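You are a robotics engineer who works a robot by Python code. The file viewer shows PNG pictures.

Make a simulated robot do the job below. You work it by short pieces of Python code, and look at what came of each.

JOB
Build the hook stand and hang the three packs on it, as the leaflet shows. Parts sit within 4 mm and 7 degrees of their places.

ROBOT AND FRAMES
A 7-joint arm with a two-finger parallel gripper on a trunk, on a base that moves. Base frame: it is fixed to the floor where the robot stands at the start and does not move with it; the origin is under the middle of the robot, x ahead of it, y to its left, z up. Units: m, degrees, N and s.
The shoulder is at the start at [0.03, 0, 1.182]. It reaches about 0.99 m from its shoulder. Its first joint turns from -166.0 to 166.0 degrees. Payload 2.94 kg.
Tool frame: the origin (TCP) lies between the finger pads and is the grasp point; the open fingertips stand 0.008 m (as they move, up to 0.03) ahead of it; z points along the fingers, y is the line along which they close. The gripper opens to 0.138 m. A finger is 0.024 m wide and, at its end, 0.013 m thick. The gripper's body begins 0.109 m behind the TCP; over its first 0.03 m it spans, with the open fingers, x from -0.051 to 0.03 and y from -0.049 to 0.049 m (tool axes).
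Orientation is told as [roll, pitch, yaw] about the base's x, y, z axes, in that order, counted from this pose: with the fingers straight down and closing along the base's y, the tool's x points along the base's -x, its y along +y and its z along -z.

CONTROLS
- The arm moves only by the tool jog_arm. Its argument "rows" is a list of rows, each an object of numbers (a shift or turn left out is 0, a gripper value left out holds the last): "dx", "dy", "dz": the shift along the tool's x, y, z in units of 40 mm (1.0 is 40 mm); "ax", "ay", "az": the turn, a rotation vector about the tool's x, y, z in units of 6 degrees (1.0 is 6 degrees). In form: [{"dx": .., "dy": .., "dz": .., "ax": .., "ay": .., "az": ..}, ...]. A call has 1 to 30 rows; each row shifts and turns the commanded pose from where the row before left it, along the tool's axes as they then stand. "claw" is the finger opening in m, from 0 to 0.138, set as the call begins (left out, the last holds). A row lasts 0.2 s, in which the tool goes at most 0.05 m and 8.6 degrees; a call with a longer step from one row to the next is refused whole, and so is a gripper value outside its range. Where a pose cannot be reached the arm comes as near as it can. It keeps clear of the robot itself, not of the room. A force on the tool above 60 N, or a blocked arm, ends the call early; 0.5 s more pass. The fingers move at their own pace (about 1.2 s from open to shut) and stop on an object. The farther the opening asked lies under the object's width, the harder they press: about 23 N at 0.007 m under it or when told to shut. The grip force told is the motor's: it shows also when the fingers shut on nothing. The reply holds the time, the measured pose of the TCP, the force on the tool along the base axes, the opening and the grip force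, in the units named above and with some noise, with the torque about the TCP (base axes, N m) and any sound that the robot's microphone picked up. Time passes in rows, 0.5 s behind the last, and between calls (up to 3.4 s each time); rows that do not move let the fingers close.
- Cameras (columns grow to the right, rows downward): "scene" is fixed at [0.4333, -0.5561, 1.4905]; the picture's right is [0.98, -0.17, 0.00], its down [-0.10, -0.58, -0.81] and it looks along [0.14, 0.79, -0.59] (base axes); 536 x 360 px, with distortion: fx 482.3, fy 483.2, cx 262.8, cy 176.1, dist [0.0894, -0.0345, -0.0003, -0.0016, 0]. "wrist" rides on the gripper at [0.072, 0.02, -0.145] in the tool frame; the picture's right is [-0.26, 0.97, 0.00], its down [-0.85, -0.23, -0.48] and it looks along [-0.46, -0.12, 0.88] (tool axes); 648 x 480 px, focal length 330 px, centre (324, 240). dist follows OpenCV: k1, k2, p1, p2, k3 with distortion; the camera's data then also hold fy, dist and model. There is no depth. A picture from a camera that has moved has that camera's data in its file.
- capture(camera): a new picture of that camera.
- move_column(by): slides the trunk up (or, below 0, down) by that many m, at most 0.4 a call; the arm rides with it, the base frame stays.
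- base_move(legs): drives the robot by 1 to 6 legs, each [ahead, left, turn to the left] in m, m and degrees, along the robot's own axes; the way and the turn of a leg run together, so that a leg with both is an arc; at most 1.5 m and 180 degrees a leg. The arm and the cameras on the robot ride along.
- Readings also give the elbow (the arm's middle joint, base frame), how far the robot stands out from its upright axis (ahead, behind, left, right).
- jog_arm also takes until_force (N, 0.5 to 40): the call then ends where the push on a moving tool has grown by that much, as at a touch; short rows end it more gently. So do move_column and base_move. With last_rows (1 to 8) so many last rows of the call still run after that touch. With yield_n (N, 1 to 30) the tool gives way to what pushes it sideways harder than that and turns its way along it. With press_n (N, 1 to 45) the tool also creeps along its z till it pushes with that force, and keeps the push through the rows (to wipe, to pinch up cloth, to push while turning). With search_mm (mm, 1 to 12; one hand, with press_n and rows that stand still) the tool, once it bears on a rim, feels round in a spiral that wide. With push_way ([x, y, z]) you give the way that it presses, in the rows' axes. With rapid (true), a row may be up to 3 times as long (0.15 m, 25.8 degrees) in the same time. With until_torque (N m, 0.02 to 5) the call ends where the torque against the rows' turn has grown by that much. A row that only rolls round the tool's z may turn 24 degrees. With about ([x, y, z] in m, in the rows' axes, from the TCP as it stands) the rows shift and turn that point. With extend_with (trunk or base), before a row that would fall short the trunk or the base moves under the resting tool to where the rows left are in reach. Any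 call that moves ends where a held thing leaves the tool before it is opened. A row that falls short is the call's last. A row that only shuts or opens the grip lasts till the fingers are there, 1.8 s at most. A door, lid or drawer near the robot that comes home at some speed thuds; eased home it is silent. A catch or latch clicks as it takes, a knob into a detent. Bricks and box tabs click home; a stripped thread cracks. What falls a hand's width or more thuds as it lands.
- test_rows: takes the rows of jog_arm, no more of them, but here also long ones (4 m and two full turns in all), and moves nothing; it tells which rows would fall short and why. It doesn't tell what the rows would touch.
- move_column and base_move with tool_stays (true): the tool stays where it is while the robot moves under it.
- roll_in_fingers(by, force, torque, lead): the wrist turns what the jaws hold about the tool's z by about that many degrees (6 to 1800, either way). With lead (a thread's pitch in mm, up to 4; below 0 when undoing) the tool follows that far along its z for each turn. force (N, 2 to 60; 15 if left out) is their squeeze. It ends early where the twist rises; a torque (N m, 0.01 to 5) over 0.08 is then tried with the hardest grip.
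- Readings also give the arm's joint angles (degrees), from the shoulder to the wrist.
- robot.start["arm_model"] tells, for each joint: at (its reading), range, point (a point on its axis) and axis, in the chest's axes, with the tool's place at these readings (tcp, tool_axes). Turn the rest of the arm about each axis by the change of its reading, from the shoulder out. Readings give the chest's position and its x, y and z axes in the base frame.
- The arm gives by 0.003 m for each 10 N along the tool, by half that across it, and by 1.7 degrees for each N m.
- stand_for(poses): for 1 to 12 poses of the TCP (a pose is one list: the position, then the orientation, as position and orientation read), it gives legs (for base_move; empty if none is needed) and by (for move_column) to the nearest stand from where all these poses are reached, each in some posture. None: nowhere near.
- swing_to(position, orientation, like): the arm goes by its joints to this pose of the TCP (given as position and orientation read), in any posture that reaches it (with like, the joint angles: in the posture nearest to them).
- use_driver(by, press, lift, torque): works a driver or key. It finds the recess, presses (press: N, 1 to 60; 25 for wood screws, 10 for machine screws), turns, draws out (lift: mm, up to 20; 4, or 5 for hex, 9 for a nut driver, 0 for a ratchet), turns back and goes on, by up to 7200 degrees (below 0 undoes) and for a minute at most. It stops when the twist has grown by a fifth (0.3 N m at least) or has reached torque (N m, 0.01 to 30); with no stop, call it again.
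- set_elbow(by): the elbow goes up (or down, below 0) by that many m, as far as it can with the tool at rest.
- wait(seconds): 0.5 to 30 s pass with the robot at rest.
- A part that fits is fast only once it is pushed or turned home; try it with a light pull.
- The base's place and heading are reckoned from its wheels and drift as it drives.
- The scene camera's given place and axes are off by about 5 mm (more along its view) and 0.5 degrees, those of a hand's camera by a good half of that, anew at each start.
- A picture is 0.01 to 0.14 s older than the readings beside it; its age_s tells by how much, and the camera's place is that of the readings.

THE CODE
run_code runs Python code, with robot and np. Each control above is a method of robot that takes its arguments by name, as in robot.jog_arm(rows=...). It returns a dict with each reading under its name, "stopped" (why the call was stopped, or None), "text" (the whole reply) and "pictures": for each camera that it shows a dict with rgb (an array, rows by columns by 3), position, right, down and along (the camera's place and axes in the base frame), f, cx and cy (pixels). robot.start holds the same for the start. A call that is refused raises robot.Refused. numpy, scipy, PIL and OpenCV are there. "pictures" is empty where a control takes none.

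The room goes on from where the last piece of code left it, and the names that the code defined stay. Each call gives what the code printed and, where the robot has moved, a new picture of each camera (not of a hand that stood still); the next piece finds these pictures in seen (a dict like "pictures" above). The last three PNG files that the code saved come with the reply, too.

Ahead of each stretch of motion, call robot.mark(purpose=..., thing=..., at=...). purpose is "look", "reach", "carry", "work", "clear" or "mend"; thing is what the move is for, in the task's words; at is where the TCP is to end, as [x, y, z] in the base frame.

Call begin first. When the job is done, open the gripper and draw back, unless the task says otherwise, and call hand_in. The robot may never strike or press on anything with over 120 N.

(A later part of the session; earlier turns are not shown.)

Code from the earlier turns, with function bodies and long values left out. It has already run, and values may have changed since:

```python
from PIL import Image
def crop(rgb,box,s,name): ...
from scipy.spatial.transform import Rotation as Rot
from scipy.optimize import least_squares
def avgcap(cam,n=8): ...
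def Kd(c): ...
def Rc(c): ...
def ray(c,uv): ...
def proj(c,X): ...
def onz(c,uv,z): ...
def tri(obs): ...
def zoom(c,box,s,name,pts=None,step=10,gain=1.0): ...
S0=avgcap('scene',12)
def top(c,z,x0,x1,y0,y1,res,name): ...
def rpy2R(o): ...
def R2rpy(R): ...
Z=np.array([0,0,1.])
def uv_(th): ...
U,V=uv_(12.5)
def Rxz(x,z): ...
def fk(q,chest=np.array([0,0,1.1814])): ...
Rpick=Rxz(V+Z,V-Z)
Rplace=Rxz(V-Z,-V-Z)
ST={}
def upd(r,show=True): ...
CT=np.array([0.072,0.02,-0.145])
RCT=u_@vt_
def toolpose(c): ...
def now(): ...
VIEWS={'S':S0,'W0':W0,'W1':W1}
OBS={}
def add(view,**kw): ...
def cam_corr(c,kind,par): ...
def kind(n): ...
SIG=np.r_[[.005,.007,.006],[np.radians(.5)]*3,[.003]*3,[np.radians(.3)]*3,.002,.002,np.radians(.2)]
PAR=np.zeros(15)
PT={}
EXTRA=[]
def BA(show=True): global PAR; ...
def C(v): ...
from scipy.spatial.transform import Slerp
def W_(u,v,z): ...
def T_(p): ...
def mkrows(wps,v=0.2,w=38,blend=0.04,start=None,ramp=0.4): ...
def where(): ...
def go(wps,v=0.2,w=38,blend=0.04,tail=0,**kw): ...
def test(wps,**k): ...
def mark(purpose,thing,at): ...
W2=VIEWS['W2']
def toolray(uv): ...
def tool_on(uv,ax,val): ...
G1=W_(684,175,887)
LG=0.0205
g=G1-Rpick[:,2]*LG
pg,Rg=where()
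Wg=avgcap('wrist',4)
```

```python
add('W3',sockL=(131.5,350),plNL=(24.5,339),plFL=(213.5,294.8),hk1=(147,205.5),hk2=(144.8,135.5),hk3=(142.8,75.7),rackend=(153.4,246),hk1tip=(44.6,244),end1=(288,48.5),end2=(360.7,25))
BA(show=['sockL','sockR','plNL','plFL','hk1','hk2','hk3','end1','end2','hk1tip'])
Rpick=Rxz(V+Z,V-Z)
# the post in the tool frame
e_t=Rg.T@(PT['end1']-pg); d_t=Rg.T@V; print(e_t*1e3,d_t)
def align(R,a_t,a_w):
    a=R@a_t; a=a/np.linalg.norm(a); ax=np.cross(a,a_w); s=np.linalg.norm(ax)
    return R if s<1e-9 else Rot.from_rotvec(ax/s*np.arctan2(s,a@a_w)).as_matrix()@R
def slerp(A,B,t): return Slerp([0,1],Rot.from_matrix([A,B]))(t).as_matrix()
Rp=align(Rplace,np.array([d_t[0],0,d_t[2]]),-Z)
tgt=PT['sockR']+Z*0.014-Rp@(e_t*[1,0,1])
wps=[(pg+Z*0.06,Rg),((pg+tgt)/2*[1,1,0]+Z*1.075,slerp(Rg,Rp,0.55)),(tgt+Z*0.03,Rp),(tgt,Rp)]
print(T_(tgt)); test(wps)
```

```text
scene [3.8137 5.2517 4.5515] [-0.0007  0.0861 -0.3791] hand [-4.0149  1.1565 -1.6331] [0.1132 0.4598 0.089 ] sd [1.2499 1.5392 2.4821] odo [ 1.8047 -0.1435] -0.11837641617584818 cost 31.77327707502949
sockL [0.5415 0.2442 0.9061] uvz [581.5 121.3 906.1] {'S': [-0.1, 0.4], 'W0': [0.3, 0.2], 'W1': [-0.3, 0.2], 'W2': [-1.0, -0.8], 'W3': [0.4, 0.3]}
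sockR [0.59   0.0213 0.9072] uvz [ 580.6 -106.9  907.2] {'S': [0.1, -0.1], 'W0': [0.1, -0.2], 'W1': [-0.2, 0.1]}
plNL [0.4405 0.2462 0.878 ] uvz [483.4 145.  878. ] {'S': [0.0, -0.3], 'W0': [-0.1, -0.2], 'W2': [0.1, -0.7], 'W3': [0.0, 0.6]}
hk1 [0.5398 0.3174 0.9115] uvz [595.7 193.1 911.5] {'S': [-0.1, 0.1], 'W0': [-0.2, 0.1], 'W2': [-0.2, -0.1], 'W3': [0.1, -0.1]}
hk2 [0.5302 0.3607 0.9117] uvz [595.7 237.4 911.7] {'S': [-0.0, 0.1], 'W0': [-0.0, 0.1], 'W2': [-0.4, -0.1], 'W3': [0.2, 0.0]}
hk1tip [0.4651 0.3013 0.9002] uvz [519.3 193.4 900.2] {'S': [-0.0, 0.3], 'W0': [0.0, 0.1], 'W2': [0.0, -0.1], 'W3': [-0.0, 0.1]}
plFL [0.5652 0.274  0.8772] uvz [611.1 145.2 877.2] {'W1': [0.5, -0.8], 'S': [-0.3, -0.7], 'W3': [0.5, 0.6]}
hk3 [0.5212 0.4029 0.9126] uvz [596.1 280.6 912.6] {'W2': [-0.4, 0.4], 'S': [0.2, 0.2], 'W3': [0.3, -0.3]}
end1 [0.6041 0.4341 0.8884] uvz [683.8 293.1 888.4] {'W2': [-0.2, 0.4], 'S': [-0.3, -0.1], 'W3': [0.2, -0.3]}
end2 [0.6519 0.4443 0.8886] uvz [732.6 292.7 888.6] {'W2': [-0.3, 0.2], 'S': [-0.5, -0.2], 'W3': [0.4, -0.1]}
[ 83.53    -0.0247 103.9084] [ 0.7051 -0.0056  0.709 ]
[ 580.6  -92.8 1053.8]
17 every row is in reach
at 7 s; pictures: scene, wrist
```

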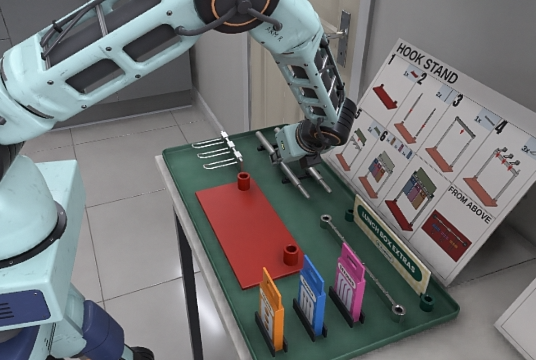

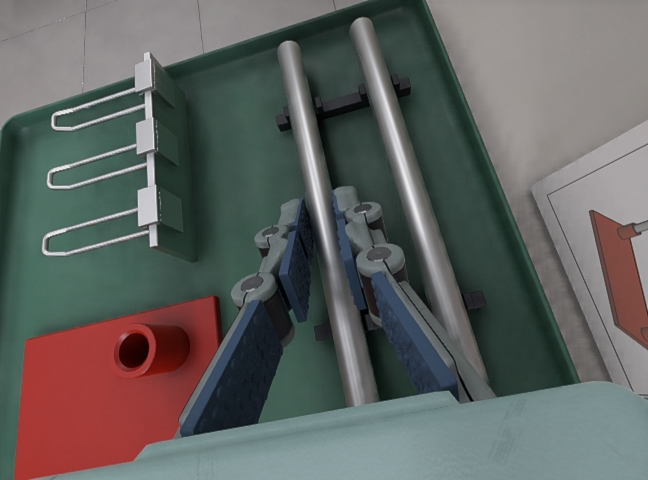

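```python
CMD=[g-W_(1.2,0.4,-0.3),rpy2R([0.08,45.24,-77.64])]
def go(wps,v=0.2,w=38,blend=0.04,tail=0,**kw):
    rows=mkrows(wps,v,w,blend,start=tuple(CMD))+[{'dx':0}]*tail
    r=upd(robot.jog_arm(rows=rows,**kw)); p,R=where()
    print('   miss',T_(p-np.array(wps[-1][0])),'rows',len(rows))
    if r['stopped'] or 'press_n' in kw or 'yield_n' in kw: CMD[:]=[p,R]
    else:
        CMD[0]=np.array(wps[-1][0],float)
        for _,Rr in wps:
            if Rr is not None: CMD[1]=Rr
    return r
def test(wps,**k):
    rows=mkrows(wps,start=tuple(CMD),**k); print(len(rows),robot.test_rows(rows=rows)['text'])
mark('carry','first post',tgt)
go(wps)
VIEWS['W4']=W4=avgcap('wrist',6); S4=avgcap('scene',8)
zoom(W4,(240,10,360,130),8,'a.png',gain=1.2,pts=proj(C('W4'),PT['sockR']))
zoom(S4,(250,60,350,280),5,'b.png')
```

```text
time_s: 11.1 | position: [0.5887, 0.0354, 1.0532] | orientation: [-0.5, -44.8, -77.2] | force: [0.8, -0.3, -1.0] | torque: [0.03, 0.01, 0.04] | grip_width: 0.0158 | gripper_force: 22.8 | joint angles: [-39.3, 24.9, -9.2, 115.9, -43.4, 64.1, 136.0] | joints allow a turn about the tool's z of: [40.0, -320.0] | chest position: [0.1503, -0.0018, 1.1826] | STOPPED: None
tcp uvz [ 580.2  -93.3 1054.5] rpy [ -0.44 -44.82 -77.28]
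   miss [-0.4 -0.5  0.7] rows 17
at 11 s; pictures: scene, wrist, a.png, b.png
```

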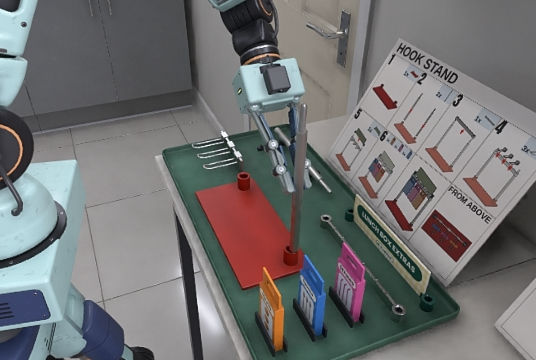

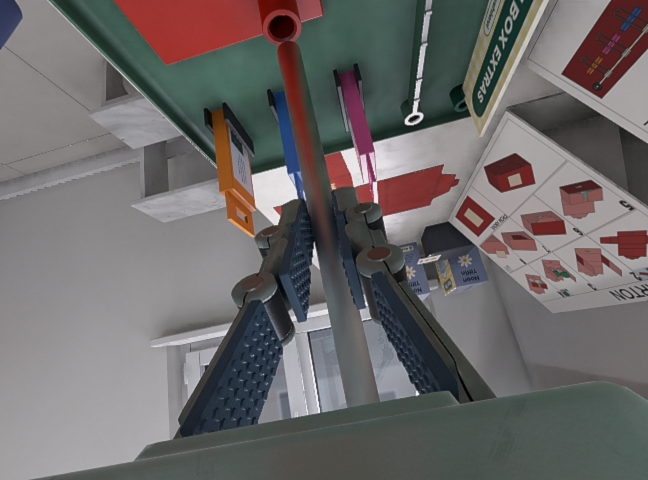

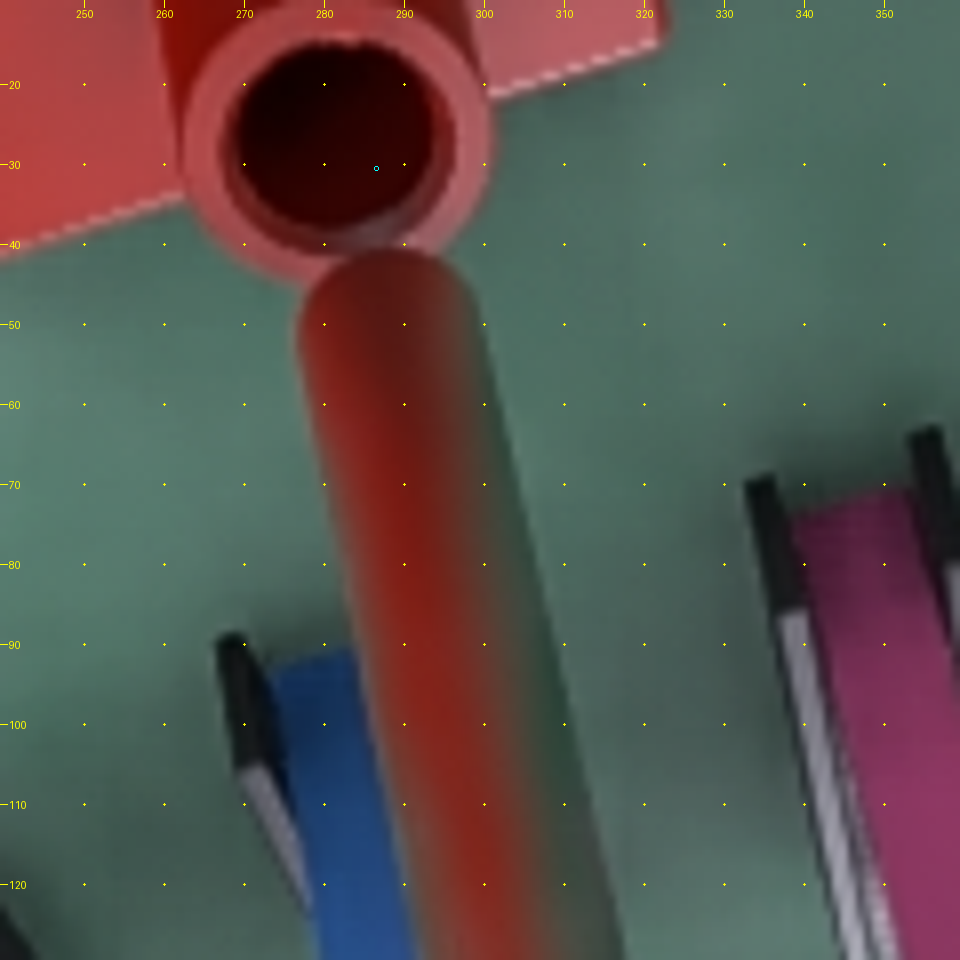

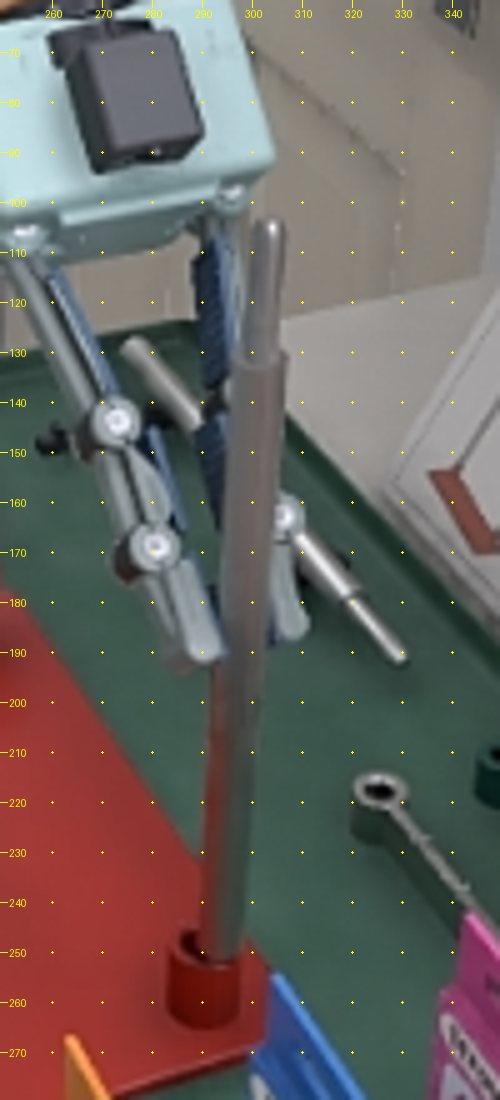

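```python
zoom(W4,(140,0,400,250),4.5,'a.png',gain=1.2)
zoom(W4,(380,0,648,150),4.8,'b.png',gain=1.2)
zoom(S4,(275,230,310,270),22,'c.png',step=5,gain=1.4)
```

```text
at 11 s; pictures: a.png, b.png, c.png
```

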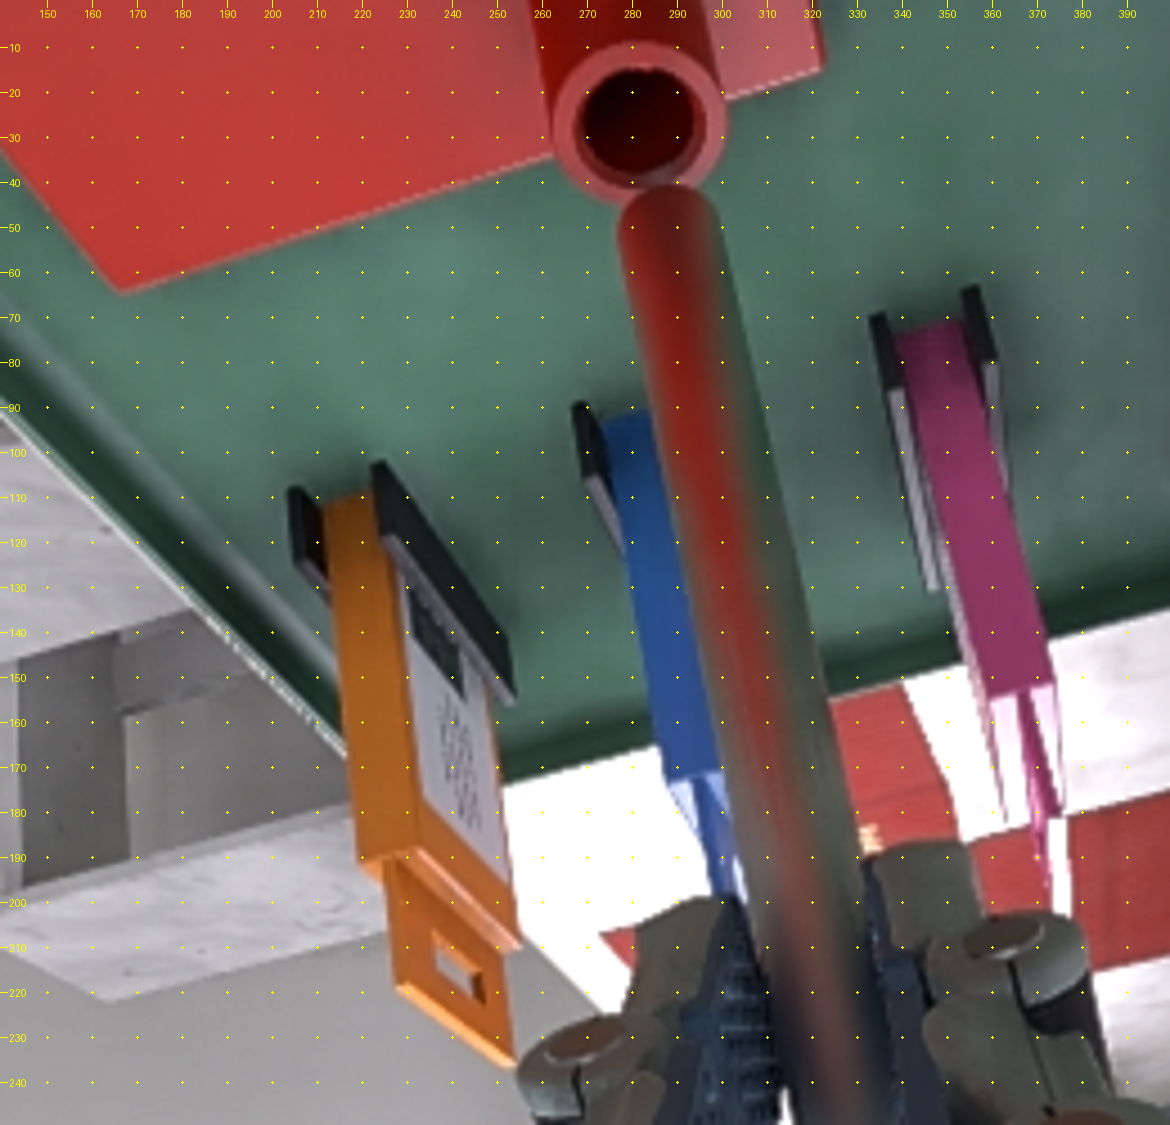

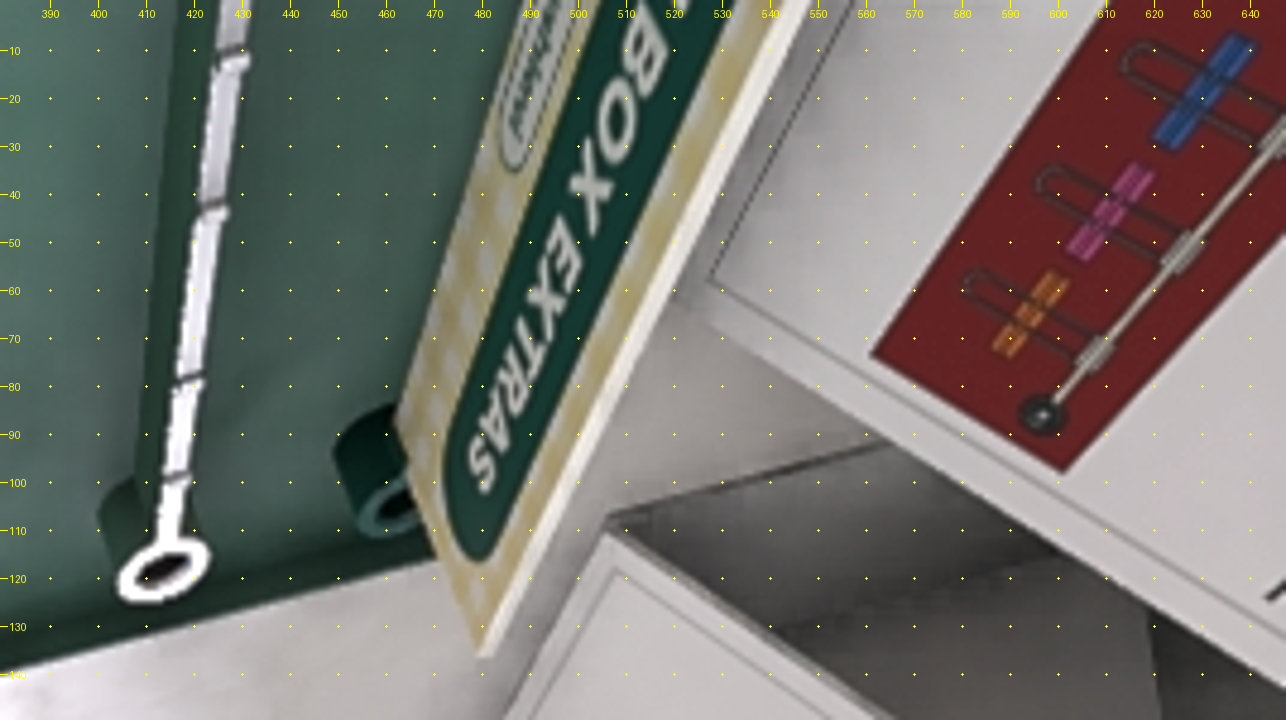

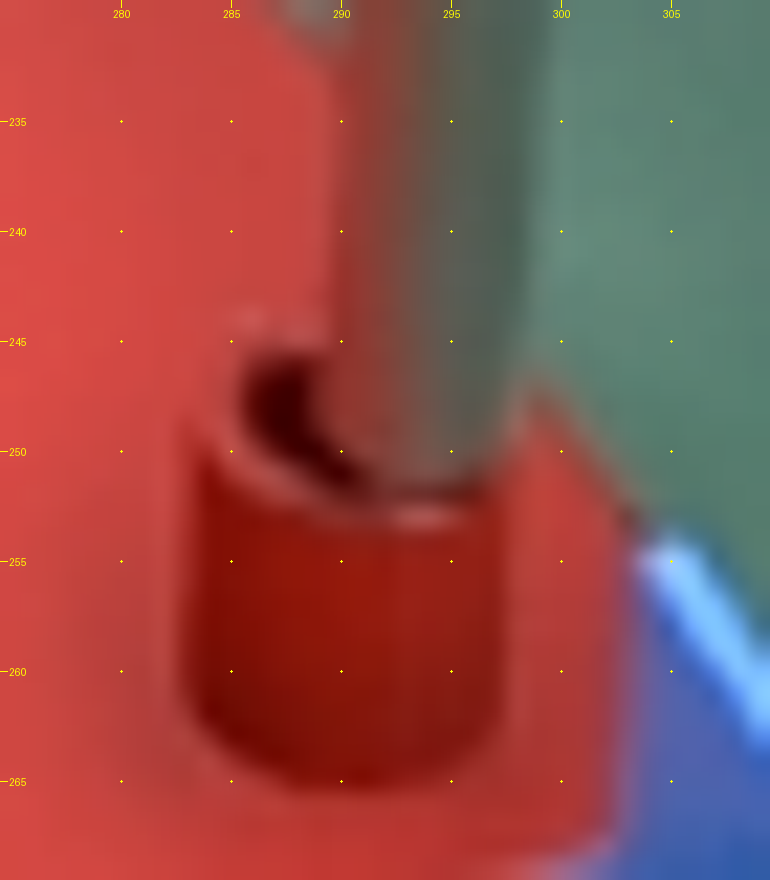

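```python
add('W4',sockR=(281.7,26.8),plFR=(323.2,15),plNR=(166.5,64.7),barR=(413.6,118.2),hdrTR=(480.5,136.3),orTL=(228.7,218.8),orTR=(252.5,236.2),pkTL=(374.3,181.3),pkTR=(375.8,203),pe=(287.8,48.6))
add('S',pe=(293.6,248.4))
DV={}
FING=[((282,203),1,-.02,0),((294.5,239),-1,-.02,0),((353,185),1,.02,0),((460,171.5),1,.069,1),((463,218),-1,.069,1),((187,242),1,-.069,1),((302,198),1,-.0079,2),((331.5,189.5),1,.0079,2)]
def cam_corr(c,kind,par,dv=np.zeros(6)):
    c=dict(c)
    if kind=='S':
        Rn=Rot.from_rotvec(par[3:6]).as_matrix()@Rc(c).T; pos=c['position']+par[0:3]
    else:
        p,R=toolpose(c); p=p+dv[:3]; R=Rot.from_rotvec(dv[3:]).as_matrix()@R
        Rn=R@Rot.from_rotvec(par[9:12]).as_matrix()@RCT.T; pos=p+R@(CT+par[6:9])
        if kind=='W0':
            Q=Rot.from_rotvec([0,0,par[14]]).as_matrix(); Rn=Q@Rn; pos=Q@pos+[par[12],par[13],0]
    c['position']=pos;c['right'],c['down'],c['along']=Rn.T
    return c
def C(v): return cam_corr(VIEWS[v],kind(v),PAR,DV.get(v,np.zeros(6)))
def toolcam(par=None):
    par=PAR if par is None else par
    Rn=Rot.from_rotvec(par[9:12]).as_matrix()@RCT.T
    return dict(position=CT+par[6:9],right=Rn[:,0],down=Rn[:,1],along=Rn[:,2],f=330.1,cx=324.,cy=240.)
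def proj(c,X):
    Y=(np.atleast_2d(X).astype(float)-np.array(c['position']))@Rc(c).T
    x,y=Y[:,0]/Y[:,2],Y[:,1]/Y[:,2]
    if 'dist' in c:
        k1,k2,p1,p2,k3=c['dist'];r2=x*x+y*y;f=1+k1*r2+k2*r2*r2
        x,y=x*f+2*p1*x*y+p2*(r2+2*x*x),y*f+p1*(r2+2*y*y)+2*p2*x*y
    return np.c_[c['f']*x+c['cx'],c.get('fy',c['f'])*y+c['cy']]
def BA(show=True,sp=0.0007,sr=0.12):
    global PAR
    names=[k for k in OBS if len(OBS[k])>=2]; wv=[v for v in VIEWS if v.startswith('W')]; n0=19+6*len(wv)
    x0=np.r_[PAR,0.0115,0.023,0.005,0.026,np.zeros(6*len(wv)),np.concatenate([tri([(VIEWS[v],uv) for v,uv in OBS[k].items()])[0] for k in names])]
    IDX={v:[i for i,k in enumerate(names) if v in OBS[k]] for v in VIEWS}; UV={v:np.array([OBS[names[i]][v] for i in IDX[v]]) for v in VIEWS}
    def res(x):
        X=x[n0:].reshape(-1,3);dv=x[19:n0].reshape(-1,6);out=[x[:15]/SIG,(dv/np.r_[[sp]*3,[np.radians(sr)]*3]).ravel()]
        for v in VIEWS:
            if not IDX[v]: continue
            c=cam_corr(VIEWS[v],kind(v),x[:15],dv[wv.index(v)] if v in wv else None)
            out.append(((proj(c,X[IDX[v]])-UV[v])/0.4).ravel())
        out.append(((proj(toolcam(x[:15]),[[s*x[15],y,x[16+k]] for _,s,y,k in FING])-[f[0] for f in FING])/1.0).ravel())
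        D=dict(zip(names,X))
        for f in EXTRA: out.append(np.atleast_1d(f(x[:15],D)))
        return np.concatenate(out)
    s=least_squares(res,x0,loss='soft_l1',f_scale=2,x_scale=0.001)
    PAR=s.x[:15]; PT.update(dict(zip(names,s.x[n0:].reshape(-1,3)))); DV.update(dict(zip(wv,s.x[19:n0].reshape(-1,6))))
    sd=np.sqrt(np.diag(np.linalg.inv(s.jac.T@s.jac)))
    print('scene',np.round(PAR[:3]*1e3,1),np.degrees(PAR[3:6]).round(2),'hand',(PAR[6:9]*1e3).round(1),np.degrees(PAR[9:12]).round(2),'sd',(sd[6:9]*1e3).round(1),'fing',(s.x[15:19]*1e3).round(1),'cost',round(s.cost,1))
    for v in wv: print(' ',v,T_(DV[v][:3]),np.degrees(DV[v][3:]).round(2))
    if show:
        for k in names:
            if show is True or k in show: print(k,'uvz',T_(PT[k]),{v:np.round(proj(C(v),PT[k])[0]-uv,1).tolist() for v,uv in OBS[k].items()})
BA(show=False,sp=0.0001,sr=0.02)
BA()
print(T_(PT['pe']-PT['sockR']))
```

```text
scene [-1.   1.3 -0.5] [ 0.39  0.05 -0.5 ] hand [-1.1 -1.1  0.9] [-0.61  0.4   0.06] sd [0.4 0.4 0.4] fing [11.9 26.9  5.3 26.9] cost 75.7
  W0 [ 0. -0.  0.] [-0. -0. -0.]
  W1 [-0.  0. -0.] [ 0.01  0.   -0.01]
  W2 [-0.5  0.1  0.1] [0.   0.01 0.  ]
  W3 [ 0.4 -0.1 -0.1] [ 0.   -0.01  0.  ]
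  W4 [ 0. -0.  0.] [-0.    0.    0.01]
scene [-1.2  2.4  0.6] [ 0.28 -0.05 -0.44] hand [-0.6 -1.   1.1] [-0.47  0.2  -0.03] sd [0.5 0.5 0.7] fing [11.9 26.5  5.4 26.4] cost 49.1
  W0 [0.1 0.  0. ] [-0.04  0.04 -0.05]
  W1 [-0.6  0.3  0.1] [ 0.09  0.01 -0.04]
  W2 [-0.9  0.3 -0.1] [ 0.   -0.04 -0.04]
  W3 [ 0.8 -0.3 -0. ] [0.01 0.03 0.1 ]
  W4 [ 0.7 -0.2  0. ] [-0.03  0.    0.09]
sockL uvz [580.  125.5 903.6] {'S': [-0.3, 0.3], 'W0': [0.3, 0.1], 'W1': [-0.1, 0.2], 'W2': [-0.4, -0.0], 'W3': [0.2, 0.0]}
sockR uvz [ 579.2 -104.1  903.6] {'S': [0.3, -0.1], 'W0': [0.1, -0.1], 'W1': [-0.1, 0.3], 'W4': [-0.2, -0.0]}
plNL uvz [481.6 149.8 874.7] {'S': [-0.0, -0.3], 'W0': [0.2, -0.2], 'W2': [0.1, 0.0], 'W3': [0.0, 0.2]}
plNR uvz [ 480.6 -128.1  874.7] {'S': [0.1, -0.2], 'W0': [-0.3, -0.2], 'W1': [0.1, -0.0], 'W4': [0.1, -0.1]}
barL uvz [683.8 -39.5 885.7] {'S': [-0.1, 0.0], 'W0': [0.4, -0.1], 'W1': [-0.3, 0.2]}
hdrR uvz [ 737.6 -269.5  886. ] {'S': [-0.1, 0.1], 'W0': [0.1, 0.1]}
hdrL uvz [738.5 -39.4 886. ] {'S': [-0.1, 0.0], 'W0': [0.3, -0.1], 'W1': [-0.3, 0.2]}
hdrTR uvz [ 738.3 -259.4  934.6] {'S': [-0.4, 0.1], 'W0': [-0.3, 0.2], 'W1': [0.1, 0.2], 'W4': [0.1, -0.2]}
tip1 uvz [682.1  29.  886.6] {'S': [-0.1, -0.2], 'W0': [-0.1, -0.3], 'W1': [0.1, 0.3]}
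tip2 uvz [732.8  28.9 885.5] {'S': [0.0, -0.0], 'W0': [-0.0, -0.0]}
orTL uvz [ 489.4 -194.9  985.3] {'S': [0.0, -0.5], 'W0': [-0.1, 0.2], 'W1': [-0.3, -0.3], 'W4': [0.2, -0.4]}
orTR uvz [ 489.  -250.3  985.5] {'S': [-0.4, 0.2], 'W1': [0.2, 0.0], 'W4': [0.2, 0.2]}
blTL uvz [ 554.5 -195.8  984. ] {'S': [-0.1, -0.1], 'W0': [-0.4, -0.2], 'W1': [0.2, 0.2]}
blTR uvz [ 553.5 -250.8  985.8] {'S': [-0.0, 0.2], 'W0': [0.2, 0.6], 'W1': [-0.0, -0.4]}
pkTL uvz [ 619.2 -196.1  984.5] {'S': [0.1, -0.4], 'W0': [-0.2, -0.1], 'W1': [-0.1, -0.1], 'W4': [0.1, -0.1]}
pkTR uvz [ 618.8 -252.3  983.4] {'S': [0.3, 0.9], 'W0': [0.3, -0.2], 'W1': [0.6, -0.2], 'W4': [0.0, 2.1]}
hk1 uvz [594.5 198.2 908.8] {'S': [-0.2, 0.1], 'W0': [-0.2, 0.1], 'W2': [0.2, 0.1], 'W3': [-0.2, -0.2]}
hk2 uvz [594.8 243.  908.9] {'S': [-0.1, 0.1], 'W0': [-0.3, 0.1], 'W2': [-0.1, -0.2], 'W3': [0.1, -0.0]}
hk1tip uvz [517.8 198.6 897.1] {'S': [-0.1, 0.3], 'W0': [0.2, 0.1], 'W2': [0.1, 0.3], 'W3': [-0.0, -0.1]}
rackend uvz [595.4 175.4 906.1] {'S': [0.3, -0.0], 'W0': [-0.3, 0.1], 'W1': [0.1, -0.3], 'W2': [0.2, -0.0], 'W3': [-0.1, -0.0]}
plFR uvz [ 608.6 -129.   874.2] {'W1': [0.1, 0.1], 'W0': [0.0, -0.4], 'W4': [0.1, 0.1]}
plFL uvz [610.2 149.7 874.3] {'W1': [0.1, -0.4], 'S': [-0.2, -0.7], 'W3': [0.3, 0.3]}
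barR uvz [ 683.3 -269.3  886.4] {'W1': [-0.3, 0.2], 'S': [0.3, -0.4], 'W4': [-0.3, -0.3]}
hdrTL uvz [739.  -49.9 934.9] {'W1': [-0.3, -0.2], 'S': [0.2, -0.1], 'W0': [0.3, 0.0]}
sh1 uvz [684.   73.1 886.1] {'W1': [0.2, 0.0], 'S': [1.4, 0.6], 'W0': [-0.1, 0.4], 'W2': [-0.4, -0.2]}
hk3 uvz [595.4 286.5 909.6] {'W2': [-0.3, 0.2], 'S': [0.2, 0.3], 'W3': [0.2, -0.2]}
end1 uvz [684.2 299.1 885.5] {'W2': [0.2, 0.1], 'S': [-0.1, 0.0], 'W3': [-0.1, -0.1]}
end2 uvz [733.4 297.4 887.1] {'W2': [0.2, -0.1], 'S': [-0.1, -0.3], 'W3': [-0.2, 0.2]}
pe uvz [ 579.4 -113.7  912.2] {'W4': [0.0, 0.0], 'S': [-0.1, 0.0]}
[ 0.2 -9.6  8.7]
at 11 s; pictures: none, as the robot has not moved
```

```python
del OBS['pkTR']['W4']; del OBS['sh1']['S']
def circ(c,n,r,k=24):
    n=np.array(n,float);n/=np.linalg.norm(n);a=np.cross(n,[0.3,0.2,0.9]);a/=np.linalg.norm(a);b=np.cross(n,a);t=np.linspace(0,2*np.pi,k,endpoint=False)
    return c+r*(np.outer(np.cos(t),a)+np.outer(np.sin(t),b))
p4,R4=toolpose(W4)
def carry(X): return p4+R4@(Rg.T@(X-pg))
pts=[]
for v_,r_ in ((299,.007),(73,.007),(29,.004)):
    c_=carry(W_(683.5,v_,886.3)); print(T_(c_)); pts.append(circ(c_,Z,r_))
pts=proj(C('S'),np.vstack(pts+[circ(PT['sockR'],Z,0.0115)]))
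a=zoom(S4,(275,230,310,270),16,'a.png',step=5,gain=1.4,pts=pts)
b=zoom(S4,(285,98,320,138),16,'a.png',step=5,gain=1.2,pts=pts)
def side(ims,name):
    o=Image.new('RGB',(sum(i.width for i in ims),max(i.height for i in ims)));x=0
    for i in ims:o.paste(i,(x,0));x+=i.width
    o.save(name)
side([a,b],'a.png')
pl=np.vstack([circ(W_(u_,v_,886.3),V,r_) for u_ in (683.5,733.5) for v_,r_ in ((299,.007),(73,.007),(29,.004))])
side([zoom(S0,(248,120,288,150),15,'b.png',step=5,pts=proj(C('S'),pl)),zoom(S0,(290,170,335,205),15,'b.png',step=5,pts=proj(C('S'),pl))],'b.png')
side([zoom(W2,(280,40,380,100),7,'c.png',pts=proj(C('W2'),pl)),zoom(W2,(330,320,390,380),7,'c.png',pts=proj(C('W2'),pl))],'c.png')
```

```text
[ 579.1 -109.5  916. ]
[ 581.6 -109.6 1142. ]
[ 582.1 -109.6 1186. ]
at 11 s; pictures: a.png, b.png, c.png
```

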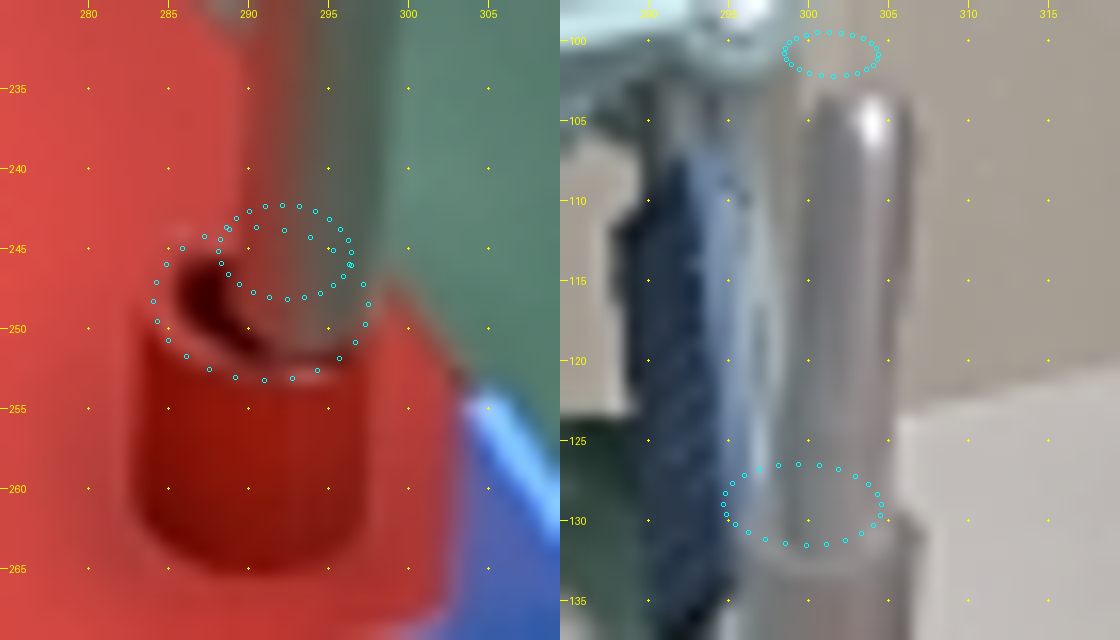

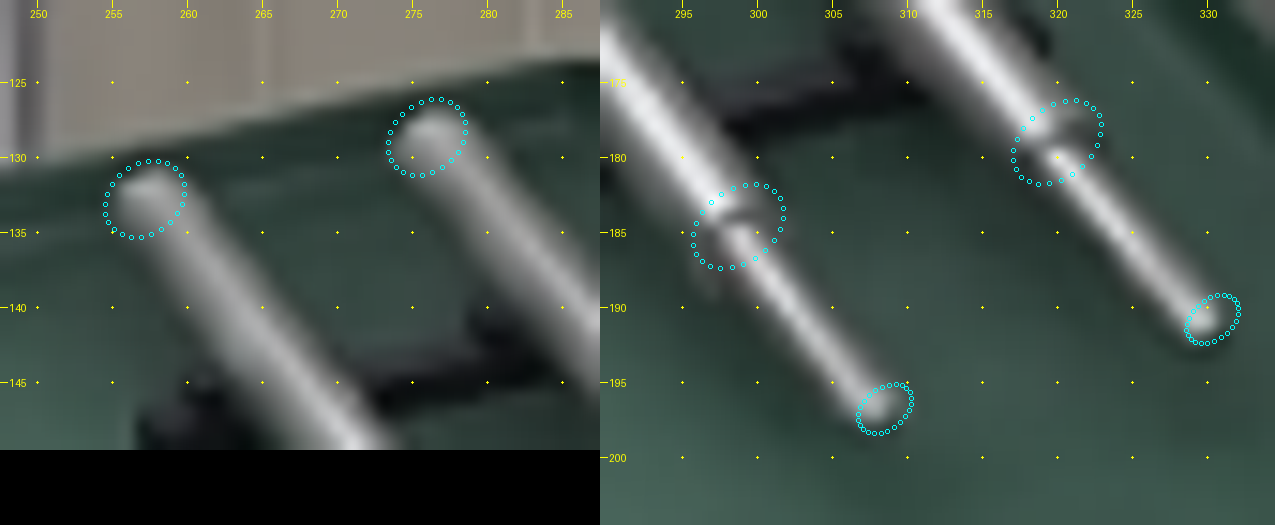

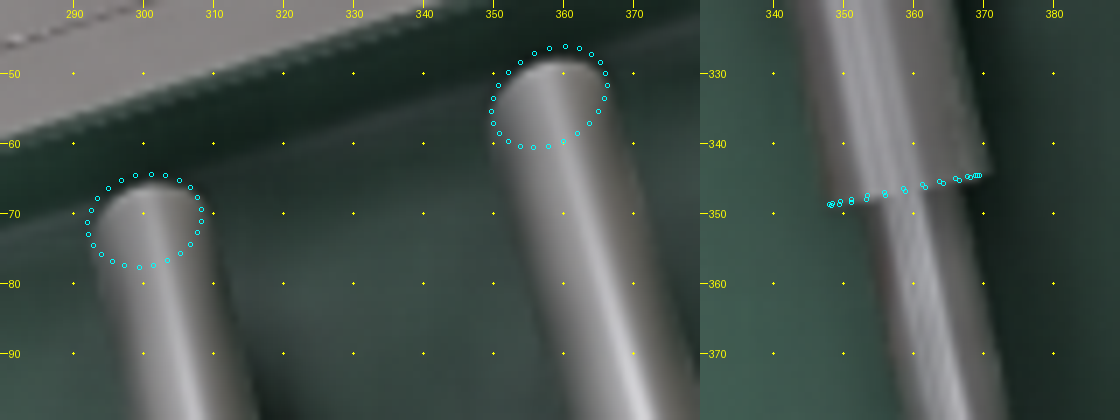

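```python
def rel(d,Q=None,about=None):
    # commanded pose after shifting by d (world) and turning by Q about a world point
    p,R=CMD
    if Q is None: return (p+d,R)
    about=p if about is None else about
    return (about+Q@(p-about)+d,Q@R)
w=rel(W_(-0.2,9,-4),Rp@R4.T,PT['pe'])
mark('carry','first post',w[0])
go([w],v=0.05)
VIEWS['W5']=W5=avgcap('wrist',6); S5=avgcap('scene',8)
side([zoom(W5,(250,5,320,85),8,'a.png',gain=1.2),zoom(S5,(275,230,310,270),16,'a.png',step=5,gain=1.4)],'a.png')
```

```text
time_s: 11.9 | position: [0.5863, 0.0453, 1.0512] | orientation: [0.0, -45.1, -77.7] | force: [1.3, 0.6, -0.3] | torque: [0.01, -0.01, 0.0] | grip_width: 0.0158 | gripper_force: 22.7 | joint angles: [-40.3, 25.5, -8.9, 115.7, -43.2, 64.3, 137.5] | joints allow a turn about the tool's z of: [130.0, -320.0] | chest position: [0.1504, -0.0018, 1.1826] | STOPPED: None
tcp uvz [ 579.7  -83.  1050.8] rpy [  0.07 -44.97 -77.6 ]
   miss [0.1 0.7 1. ] rows 2
at 12 s; pictures: scene, wrist, a.png
```

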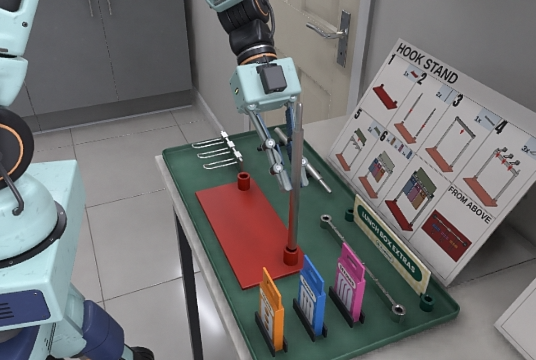

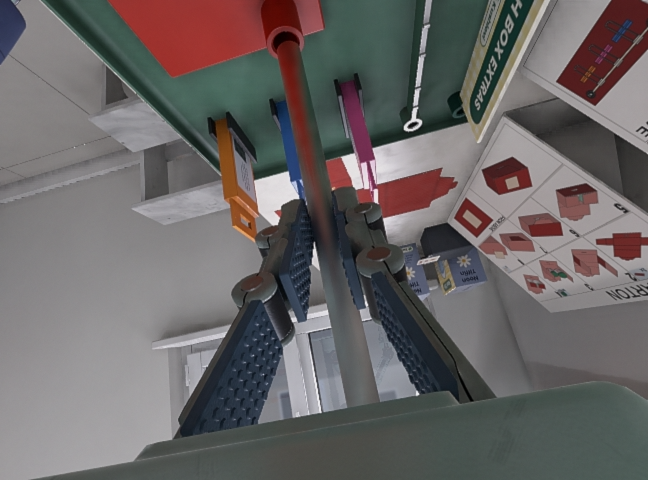

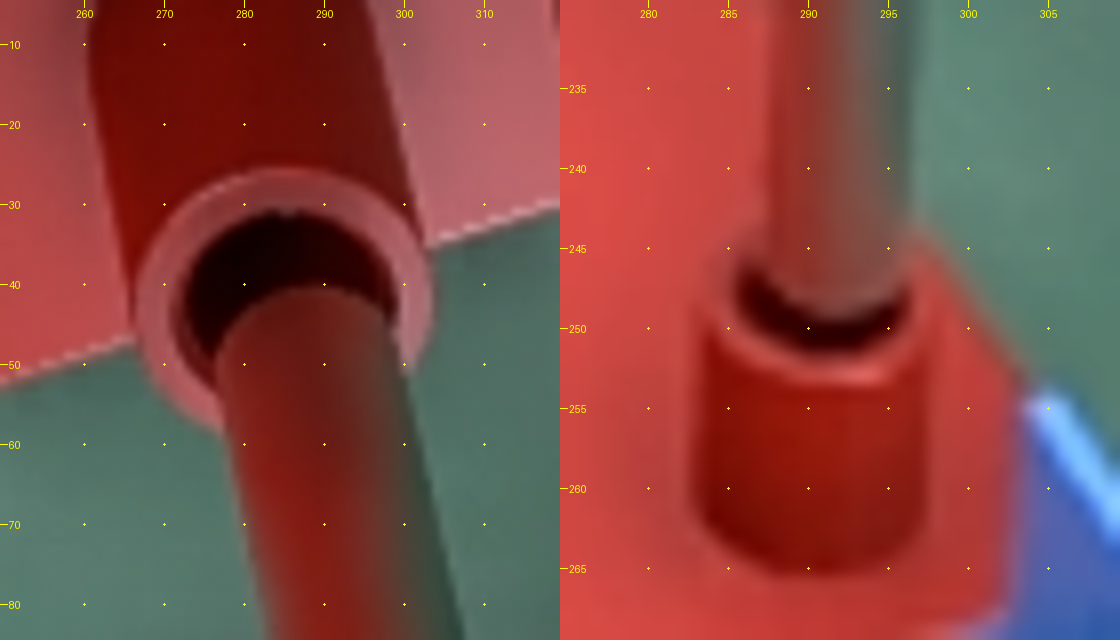

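```python
w1=rel(W_(-1,0,-3)); w2=rel(W_(-1,0,-40))
mark('carry','first post',w2[0]+Z*0.005)
go([w1,w2],v=0.025,blend=0.002,until_force=8)
```

```text
time_s: 14.6 | position: [0.5839, 0.0447, 1.0158] | orientation: [0.1, -45.1, -77.8] | force: [-0.6, 0.9, 0.5] | torque: [-0.05, -0.03, -0.03] | grip_width: 0.0158 | gripper_force: 22.9 | joint angles: [-40.7, 29.7, -9.2, 116.5, -44.2, 60.7, 141.1] | joints allow a turn about the tool's z of: [120.0, -330.0] | chest position: [0.1503, -0.0017, 1.1825] | heard: snap | stopped in row 11: the force on the tool changed by as much as was asked; the commanded pose now lies on the row's line, as far along as the tool got | STOPPED: stopped in row 11: the force on the tool changed by as much as was asked; the commanded pose now lies on the row's line, as far along as the tool got
tcp uvz [ 578.2  -82.2 1015.7] rpy [  0.12 -45.13 -77.75]
   miss [-0.4  1.6  5.9] rows 11
at 15 s; pictures: scene, wrist
```

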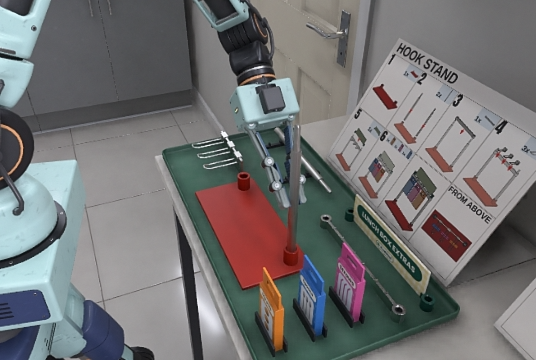

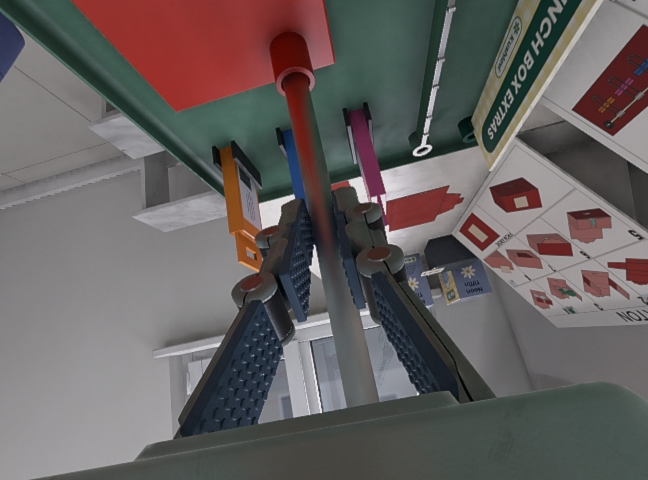

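```python
mark('work','first post',CMD[0])
go([rel(W_(0,0,-2.5))],v=0.02,tail=2)
go([rel(W_(0,0,4))],v=0.02,tail=2)
```

```text
time_s: 15.5 | position: [0.5838, 0.0448, 1.0157] | orientation: [0.2, -45.3, -77.7] | force: [-0.4, 0.6, 9.0] | mean force: [0.02, 0.1, 8.14] | torque: [-0.11, 0.01, -0.04] | grip_width: 0.0158 | gripper_force: 23.1 | joint angles: [-40.7, 29.9, -9.2, 116.4, -44.2, 60.7, 141.2] | joints allow a turn about the tool's z of: [120.0, -330.0] | chest position: [0.1498, -0.001, 1.1819] | STOPPED: None
tcp uvz [ 578.3  -82.4 1015.3] rpy [  0.16 -45.29 -77.68]
   miss [ 0.2 -0.2  2.1] rows 4
time_s: 16.6 | position: [0.5839, 0.0446, 1.0159] | orientation: [0.1, -44.9, -77.5] | force: [0.4, 1.1, -4.2] | mean force: [-0.22, 0.4, -3.08] | torque: [0.02, -0.01, 0.03] | grip_width: 0.0158 | gripper_force: 23.0 | joint angles: [-40.6, 29.6, -9.2, 116.6, -44.1, 60.6, 141.0] | joints allow a turn about the tool's z of: [120.0, -330.0] | chest position: [0.1509, -0.0015, 1.1821] | STOPPED: None
tcp uvz [ 579.3  -83.3 1016. ] rpy [  0.23 -44.87 -77.74]
   miss [ 1.2 -1.1 -1.2] rows 5
at 17 s; pictures: scene, wrist
```

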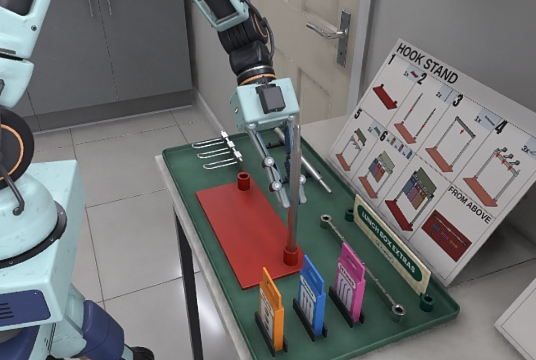

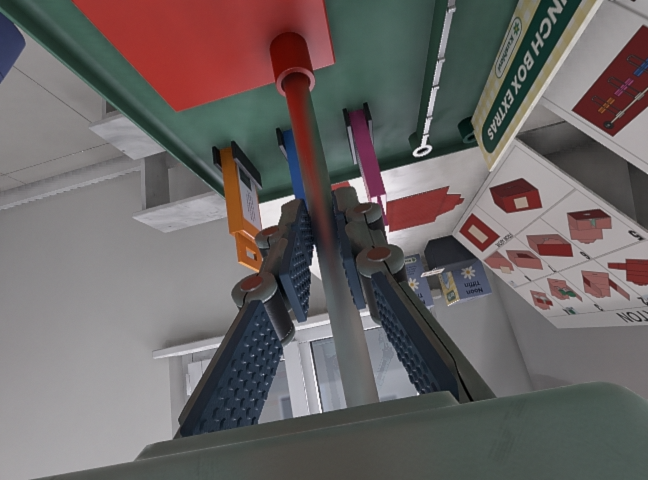

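```python
def chest(): return np.array(ST['r']['chest position'])
def ik(p,R,q0):
    q=np.array(q0,float)
    for it in range(30):
        pp,RR,_=fk(q,chest()); e=np.r_[p-pp,0.3*Rot.from_matrix(R@RR.T).as_rotvec()]
        if np.linalg.norm(e)<1e-4: break
        J=np.zeros((6,7))
        for i in range(7):
            dq=q.copy();dq[i]+=0.1;p2,R2,_=fk(dq,chest());J[:,i]=np.r_[p2-pp,0.3*Rot.from_matrix(R2@RR.T).as_rotvec()]/0.1
        q+=np.linalg.pinv(J,rcond=1e-3)@e
    return q
def poses_of(rows):
    p,R=CMD;out=[]
    for r in rows:
        p=p+R@np.array([r.get(k,0) for k in('dx','dy','dz')])*0.04;R=R@Rot.from_rotvec(np.radians(6*np.array([r.get(k,0) for k in('ax','ay','az')]))).as_matrix();out.append((p,R))
    return out
def seg(a,b,n=25): return np.linspace(a,b,n)
from scipy.spatial.distance import cdist
def clear(wps,obst,**k):
    q=ST['q']
    for p,R in poses_of(mkrows(wps,start=tuple(CMD),**k)):
        q=ik(p,R,q);_,_,pts=fk(q,chest())
        print(T_(p),q.round(0),'fore %.0f wrist %.0f cam %.0f fing %.0f'%tuple(1e3*cdist(s,obst).min() for s in (seg(pts[3],pts[5]),seg(pts[5],p-0.109*R[:,2]),[p+R@CT],seg(p-0.109*R[:,2],p+0.028*R[:,2]))))
postR=seg(W_(579,-104,875),W_(579,-104,1145))
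Ggoal=W_(733.5,174,886); g2=Ggoal-Rpick[:,2]*0.0215
pre2=g2+Z*0.04-V*0.01
back=CMD[0]-CMD[1][:,2]*0.05+V*0.02
wps=[(back,CMD[1]),(W_(700,110,1010),slerp(CMD[1],Rpick,0.8)),(pre2,Rpick)]
clear(wps,postR); test(wps)
# leaflet plane
add('S',lfBL=(327,156),lfBR=(446,286)); add('W2',lfBL=(485.5,181)); add('W3',lfBL=(530,187)); add('W1',lfBR=(304,302))
for k in('lfBL','lfBR'): print(k,T_(tri([(C(v),uv) for v,uv in OBS[k].items()])[0]))
print(T_(tri([(C('S'),(471.3,242.5)),(C('W4'),(601,98))])[0]))
del OBS['lfBL'],OBS['lfBR']
```

```text
[ 578.2  -74.  1022.4] [-41.  29.  -9. 116. -43.  62. 141.] fore 233 wrist 107 cam 185 fing 11
[ 578.3  -49.7 1037.8] [-43.  28.  -7. 114. -41.  66. 141.] fore 261 wrist 132 cam 209 fing 35
[ 583.   -24.3 1048.9] [-43.  27.  -6. 111. -38.  68. 138.] fore 283 wrist 153 cam 232 fing 61
[ 594.3   -8.7 1046.9] [-41.  26.  -4. 109. -34.  65. 134.] fore 282 wrist 160 cam 241 fing 80
[ 606.6    5.2 1042.6] [-37.  25.  -3. 107. -28.  62. 129.] fore 276 wrist 163 cam 246 fing 100
[ 619.    19.1 1038.2] [-33.  25.  -1. 106. -23.  59. 123.] fore 268 wrist 167 cam 250 fing 120
[ 631.4   33.  1033.9] [-29.  25.   1. 104. -16.  56. 117.] fore 258 wrist 171 cam 252 fing 141
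[ 643.8   46.9 1029.6] [-24.  26.   3. 103.  -9.  53. 110.] fore 247 wrist 175 cam 254 fing 161
[ 656.2   60.8 1025.3] [-19.  27.   6. 101.  -2.  51. 104.] fore 234 wrist 180 cam 255 fing 180
[ 668.5   74.7 1021. ] [-14.  29.  10. 100.   5.  50.  97.] fore 219 wrist 182 cam 255 fing 186
[ 680.9   88.6 1016.7] [-9. 32. 13. 98. 11. 49. 90.] fore 204 wrist 182 cam 256 fing 192
[ 693.4  102.6 1010.9] [-4. 35. 17. 96. 18. 49. 84.] fore 186 wrist 179 cam 256 fing 200
[706.4 117.4 995.2] [ 0. 40. 21. 94. 23. 48. 77.] fore 162 wrist 172 cam 257 fing 209
[719.9 133.  969.2] [ 4. 47. 25. 92. 28. 47. 71.] fore 131 wrist 162 cam 261 fing 221
[730.1 144.9 948.2] [ 6. 54. 27. 89. 30. 46. 66.] fore 107 wrist 164 cam 265 fing 231
[733.5 148.8 941.2] [ 7. 56. 28. 88. 31. 46. 65.] fore 98 wrist 166 cam 266 fing 234
16 every row is in reach
lfBL [802.2 170.  865.9]
lfBR [ 795.7 -248.2  866.3]
[ 837.1 -236.1  940. ]
at 17 s; pictures: scene, wrist
```

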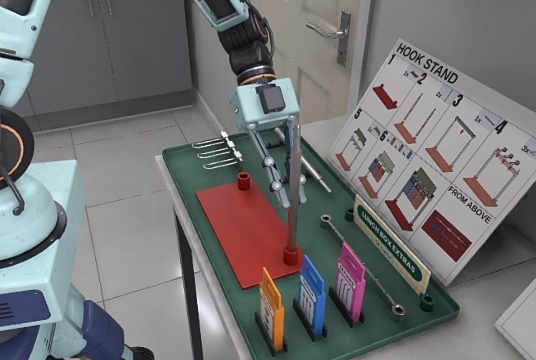

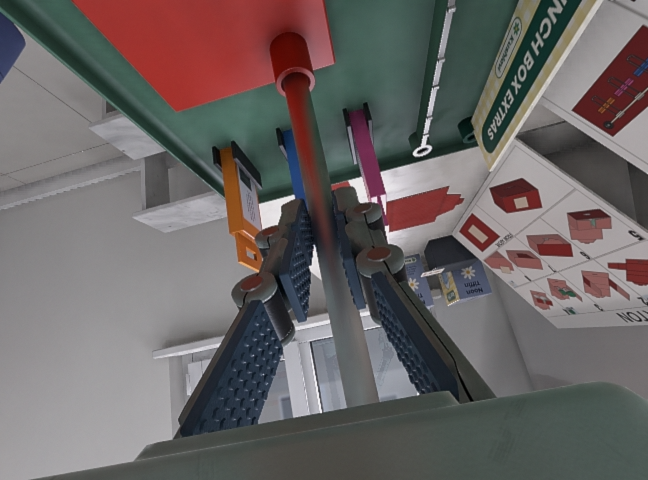

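```python
a_=np.radians(55)
Rpick2=Rxz(V*np.sin(a_)+Z*np.cos(a_),V*np.cos(a_)-Z*np.sin(a_))
Ggoal=W_(733.5,205,885.5); g2=Ggoal-Rpick2[:,2]*0.0215
pre2=g2+Z*0.04-V*0.012
back=CMD[0]-CMD[1][:,2]*0.03+V*0.025
wps=[(back,CMD[1]),(W_(705,140,1000),slerp(CMD[1],Rpick2,0.85)),(pre2,Rpick2),(g2,Rpick2)]
clear(wps,postR); test(wps)
# post 2 centre line as seen in the earlier wrist pictures
for vn,uv in (('W3',(360.7,27)),('W3',(395.5,130)),('W2',(358.3,56)),('W2',(382,140)),('W2',(391.5,170))):
    print(vn,T_(onz(C(vn),uv,0.8855)))
```

```text
[ 578.2  -73.6 1021.1] [-41.  29.  -9. 116. -43.  62. 141.] fore 233 wrist 108 cam 185 fing 11
[ 578.7  -48.6 1032.1] [-43.  29.  -7. 114. -41.  65. 141.] fore 260 wrist 132 cam 210 fing 36
[ 586.8  -23.9 1035.8] [-42.  28.  -6. 111. -37.  66. 138.] fore 275 wrist 151 cam 231 fing 63
[ 600.1   -5.5 1031.7] [-39.  27.  -4. 109. -33.  63. 133.] fore 274 wrist 160 cam 242 fing 86
[ 613.4   13.  1027.7] [-36.  27.  -2. 107. -27.  60. 128.] fore 271 wrist 169 cam 252 fing 110
[ 626.7   31.4 1023.7] [-32.  27.   0. 105. -22.  57. 123.] fore 266 wrist 178 cam 260 fing 135
[ 640.    49.9 1019.7] [-28.  28.   3. 103. -15.  55. 117.] fore 259 wrist 187 cam 267 fing 160
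[ 653.3   68.3 1015.6] [-24.  29.   5. 101.  -9.  52. 112.] fore 250 wrist 196 cam 273 fing 186
[ 666.6   86.8 1011.6] [-19.  30.   9.  99.  -3.  51. 106.] fore 240 wrist 205 cam 279 fing 206
[ 680.   105.3 1007.6] [-15.  33.  12.  97.   4.  49. 100.] fore 228 wrist 210 cam 284 fing 216
[ 693.3  123.7 1003.5] [-10.  35.  16.  95.  10.  48.  94.] fore 214 wrist 211 cam 289 fing 227
[706.8 142.7 991.9] [-6. 40. 20. 93. 15. 46. 89.] fore 195 wrist 209 cam 295 fing 240
[720.9 162.6 968.3] [-3. 46. 23. 90. 19. 44. 84.] fore 171 wrist 203 cam 304 fing 256
[732.2 181.  938.5] [-2. 52. 26. 87. 21. 42. 80.] fore 146 wrist 202 cam 314 fing 271
[733.5 190.  912.1] [-3. 56. 26. 86. 21. 40. 79.] fore 134 wrist 207 cam 321 fing 278
[733.5 192.7 903.1] [-3. 57. 26. 86. 21. 39. 78.] fore 130 wrist 209 cam 324 fing 281
16 every row is in reach
W3 [733.5 297.6 885.5]
W3 [735.1 216.8 885.5]
W2 [733.3 297.3 885.5]
W2 [733.2 215.  885.5]
W2 [733.9 188.8 885.5]
at 17 s; pictures: scene, wrist
```

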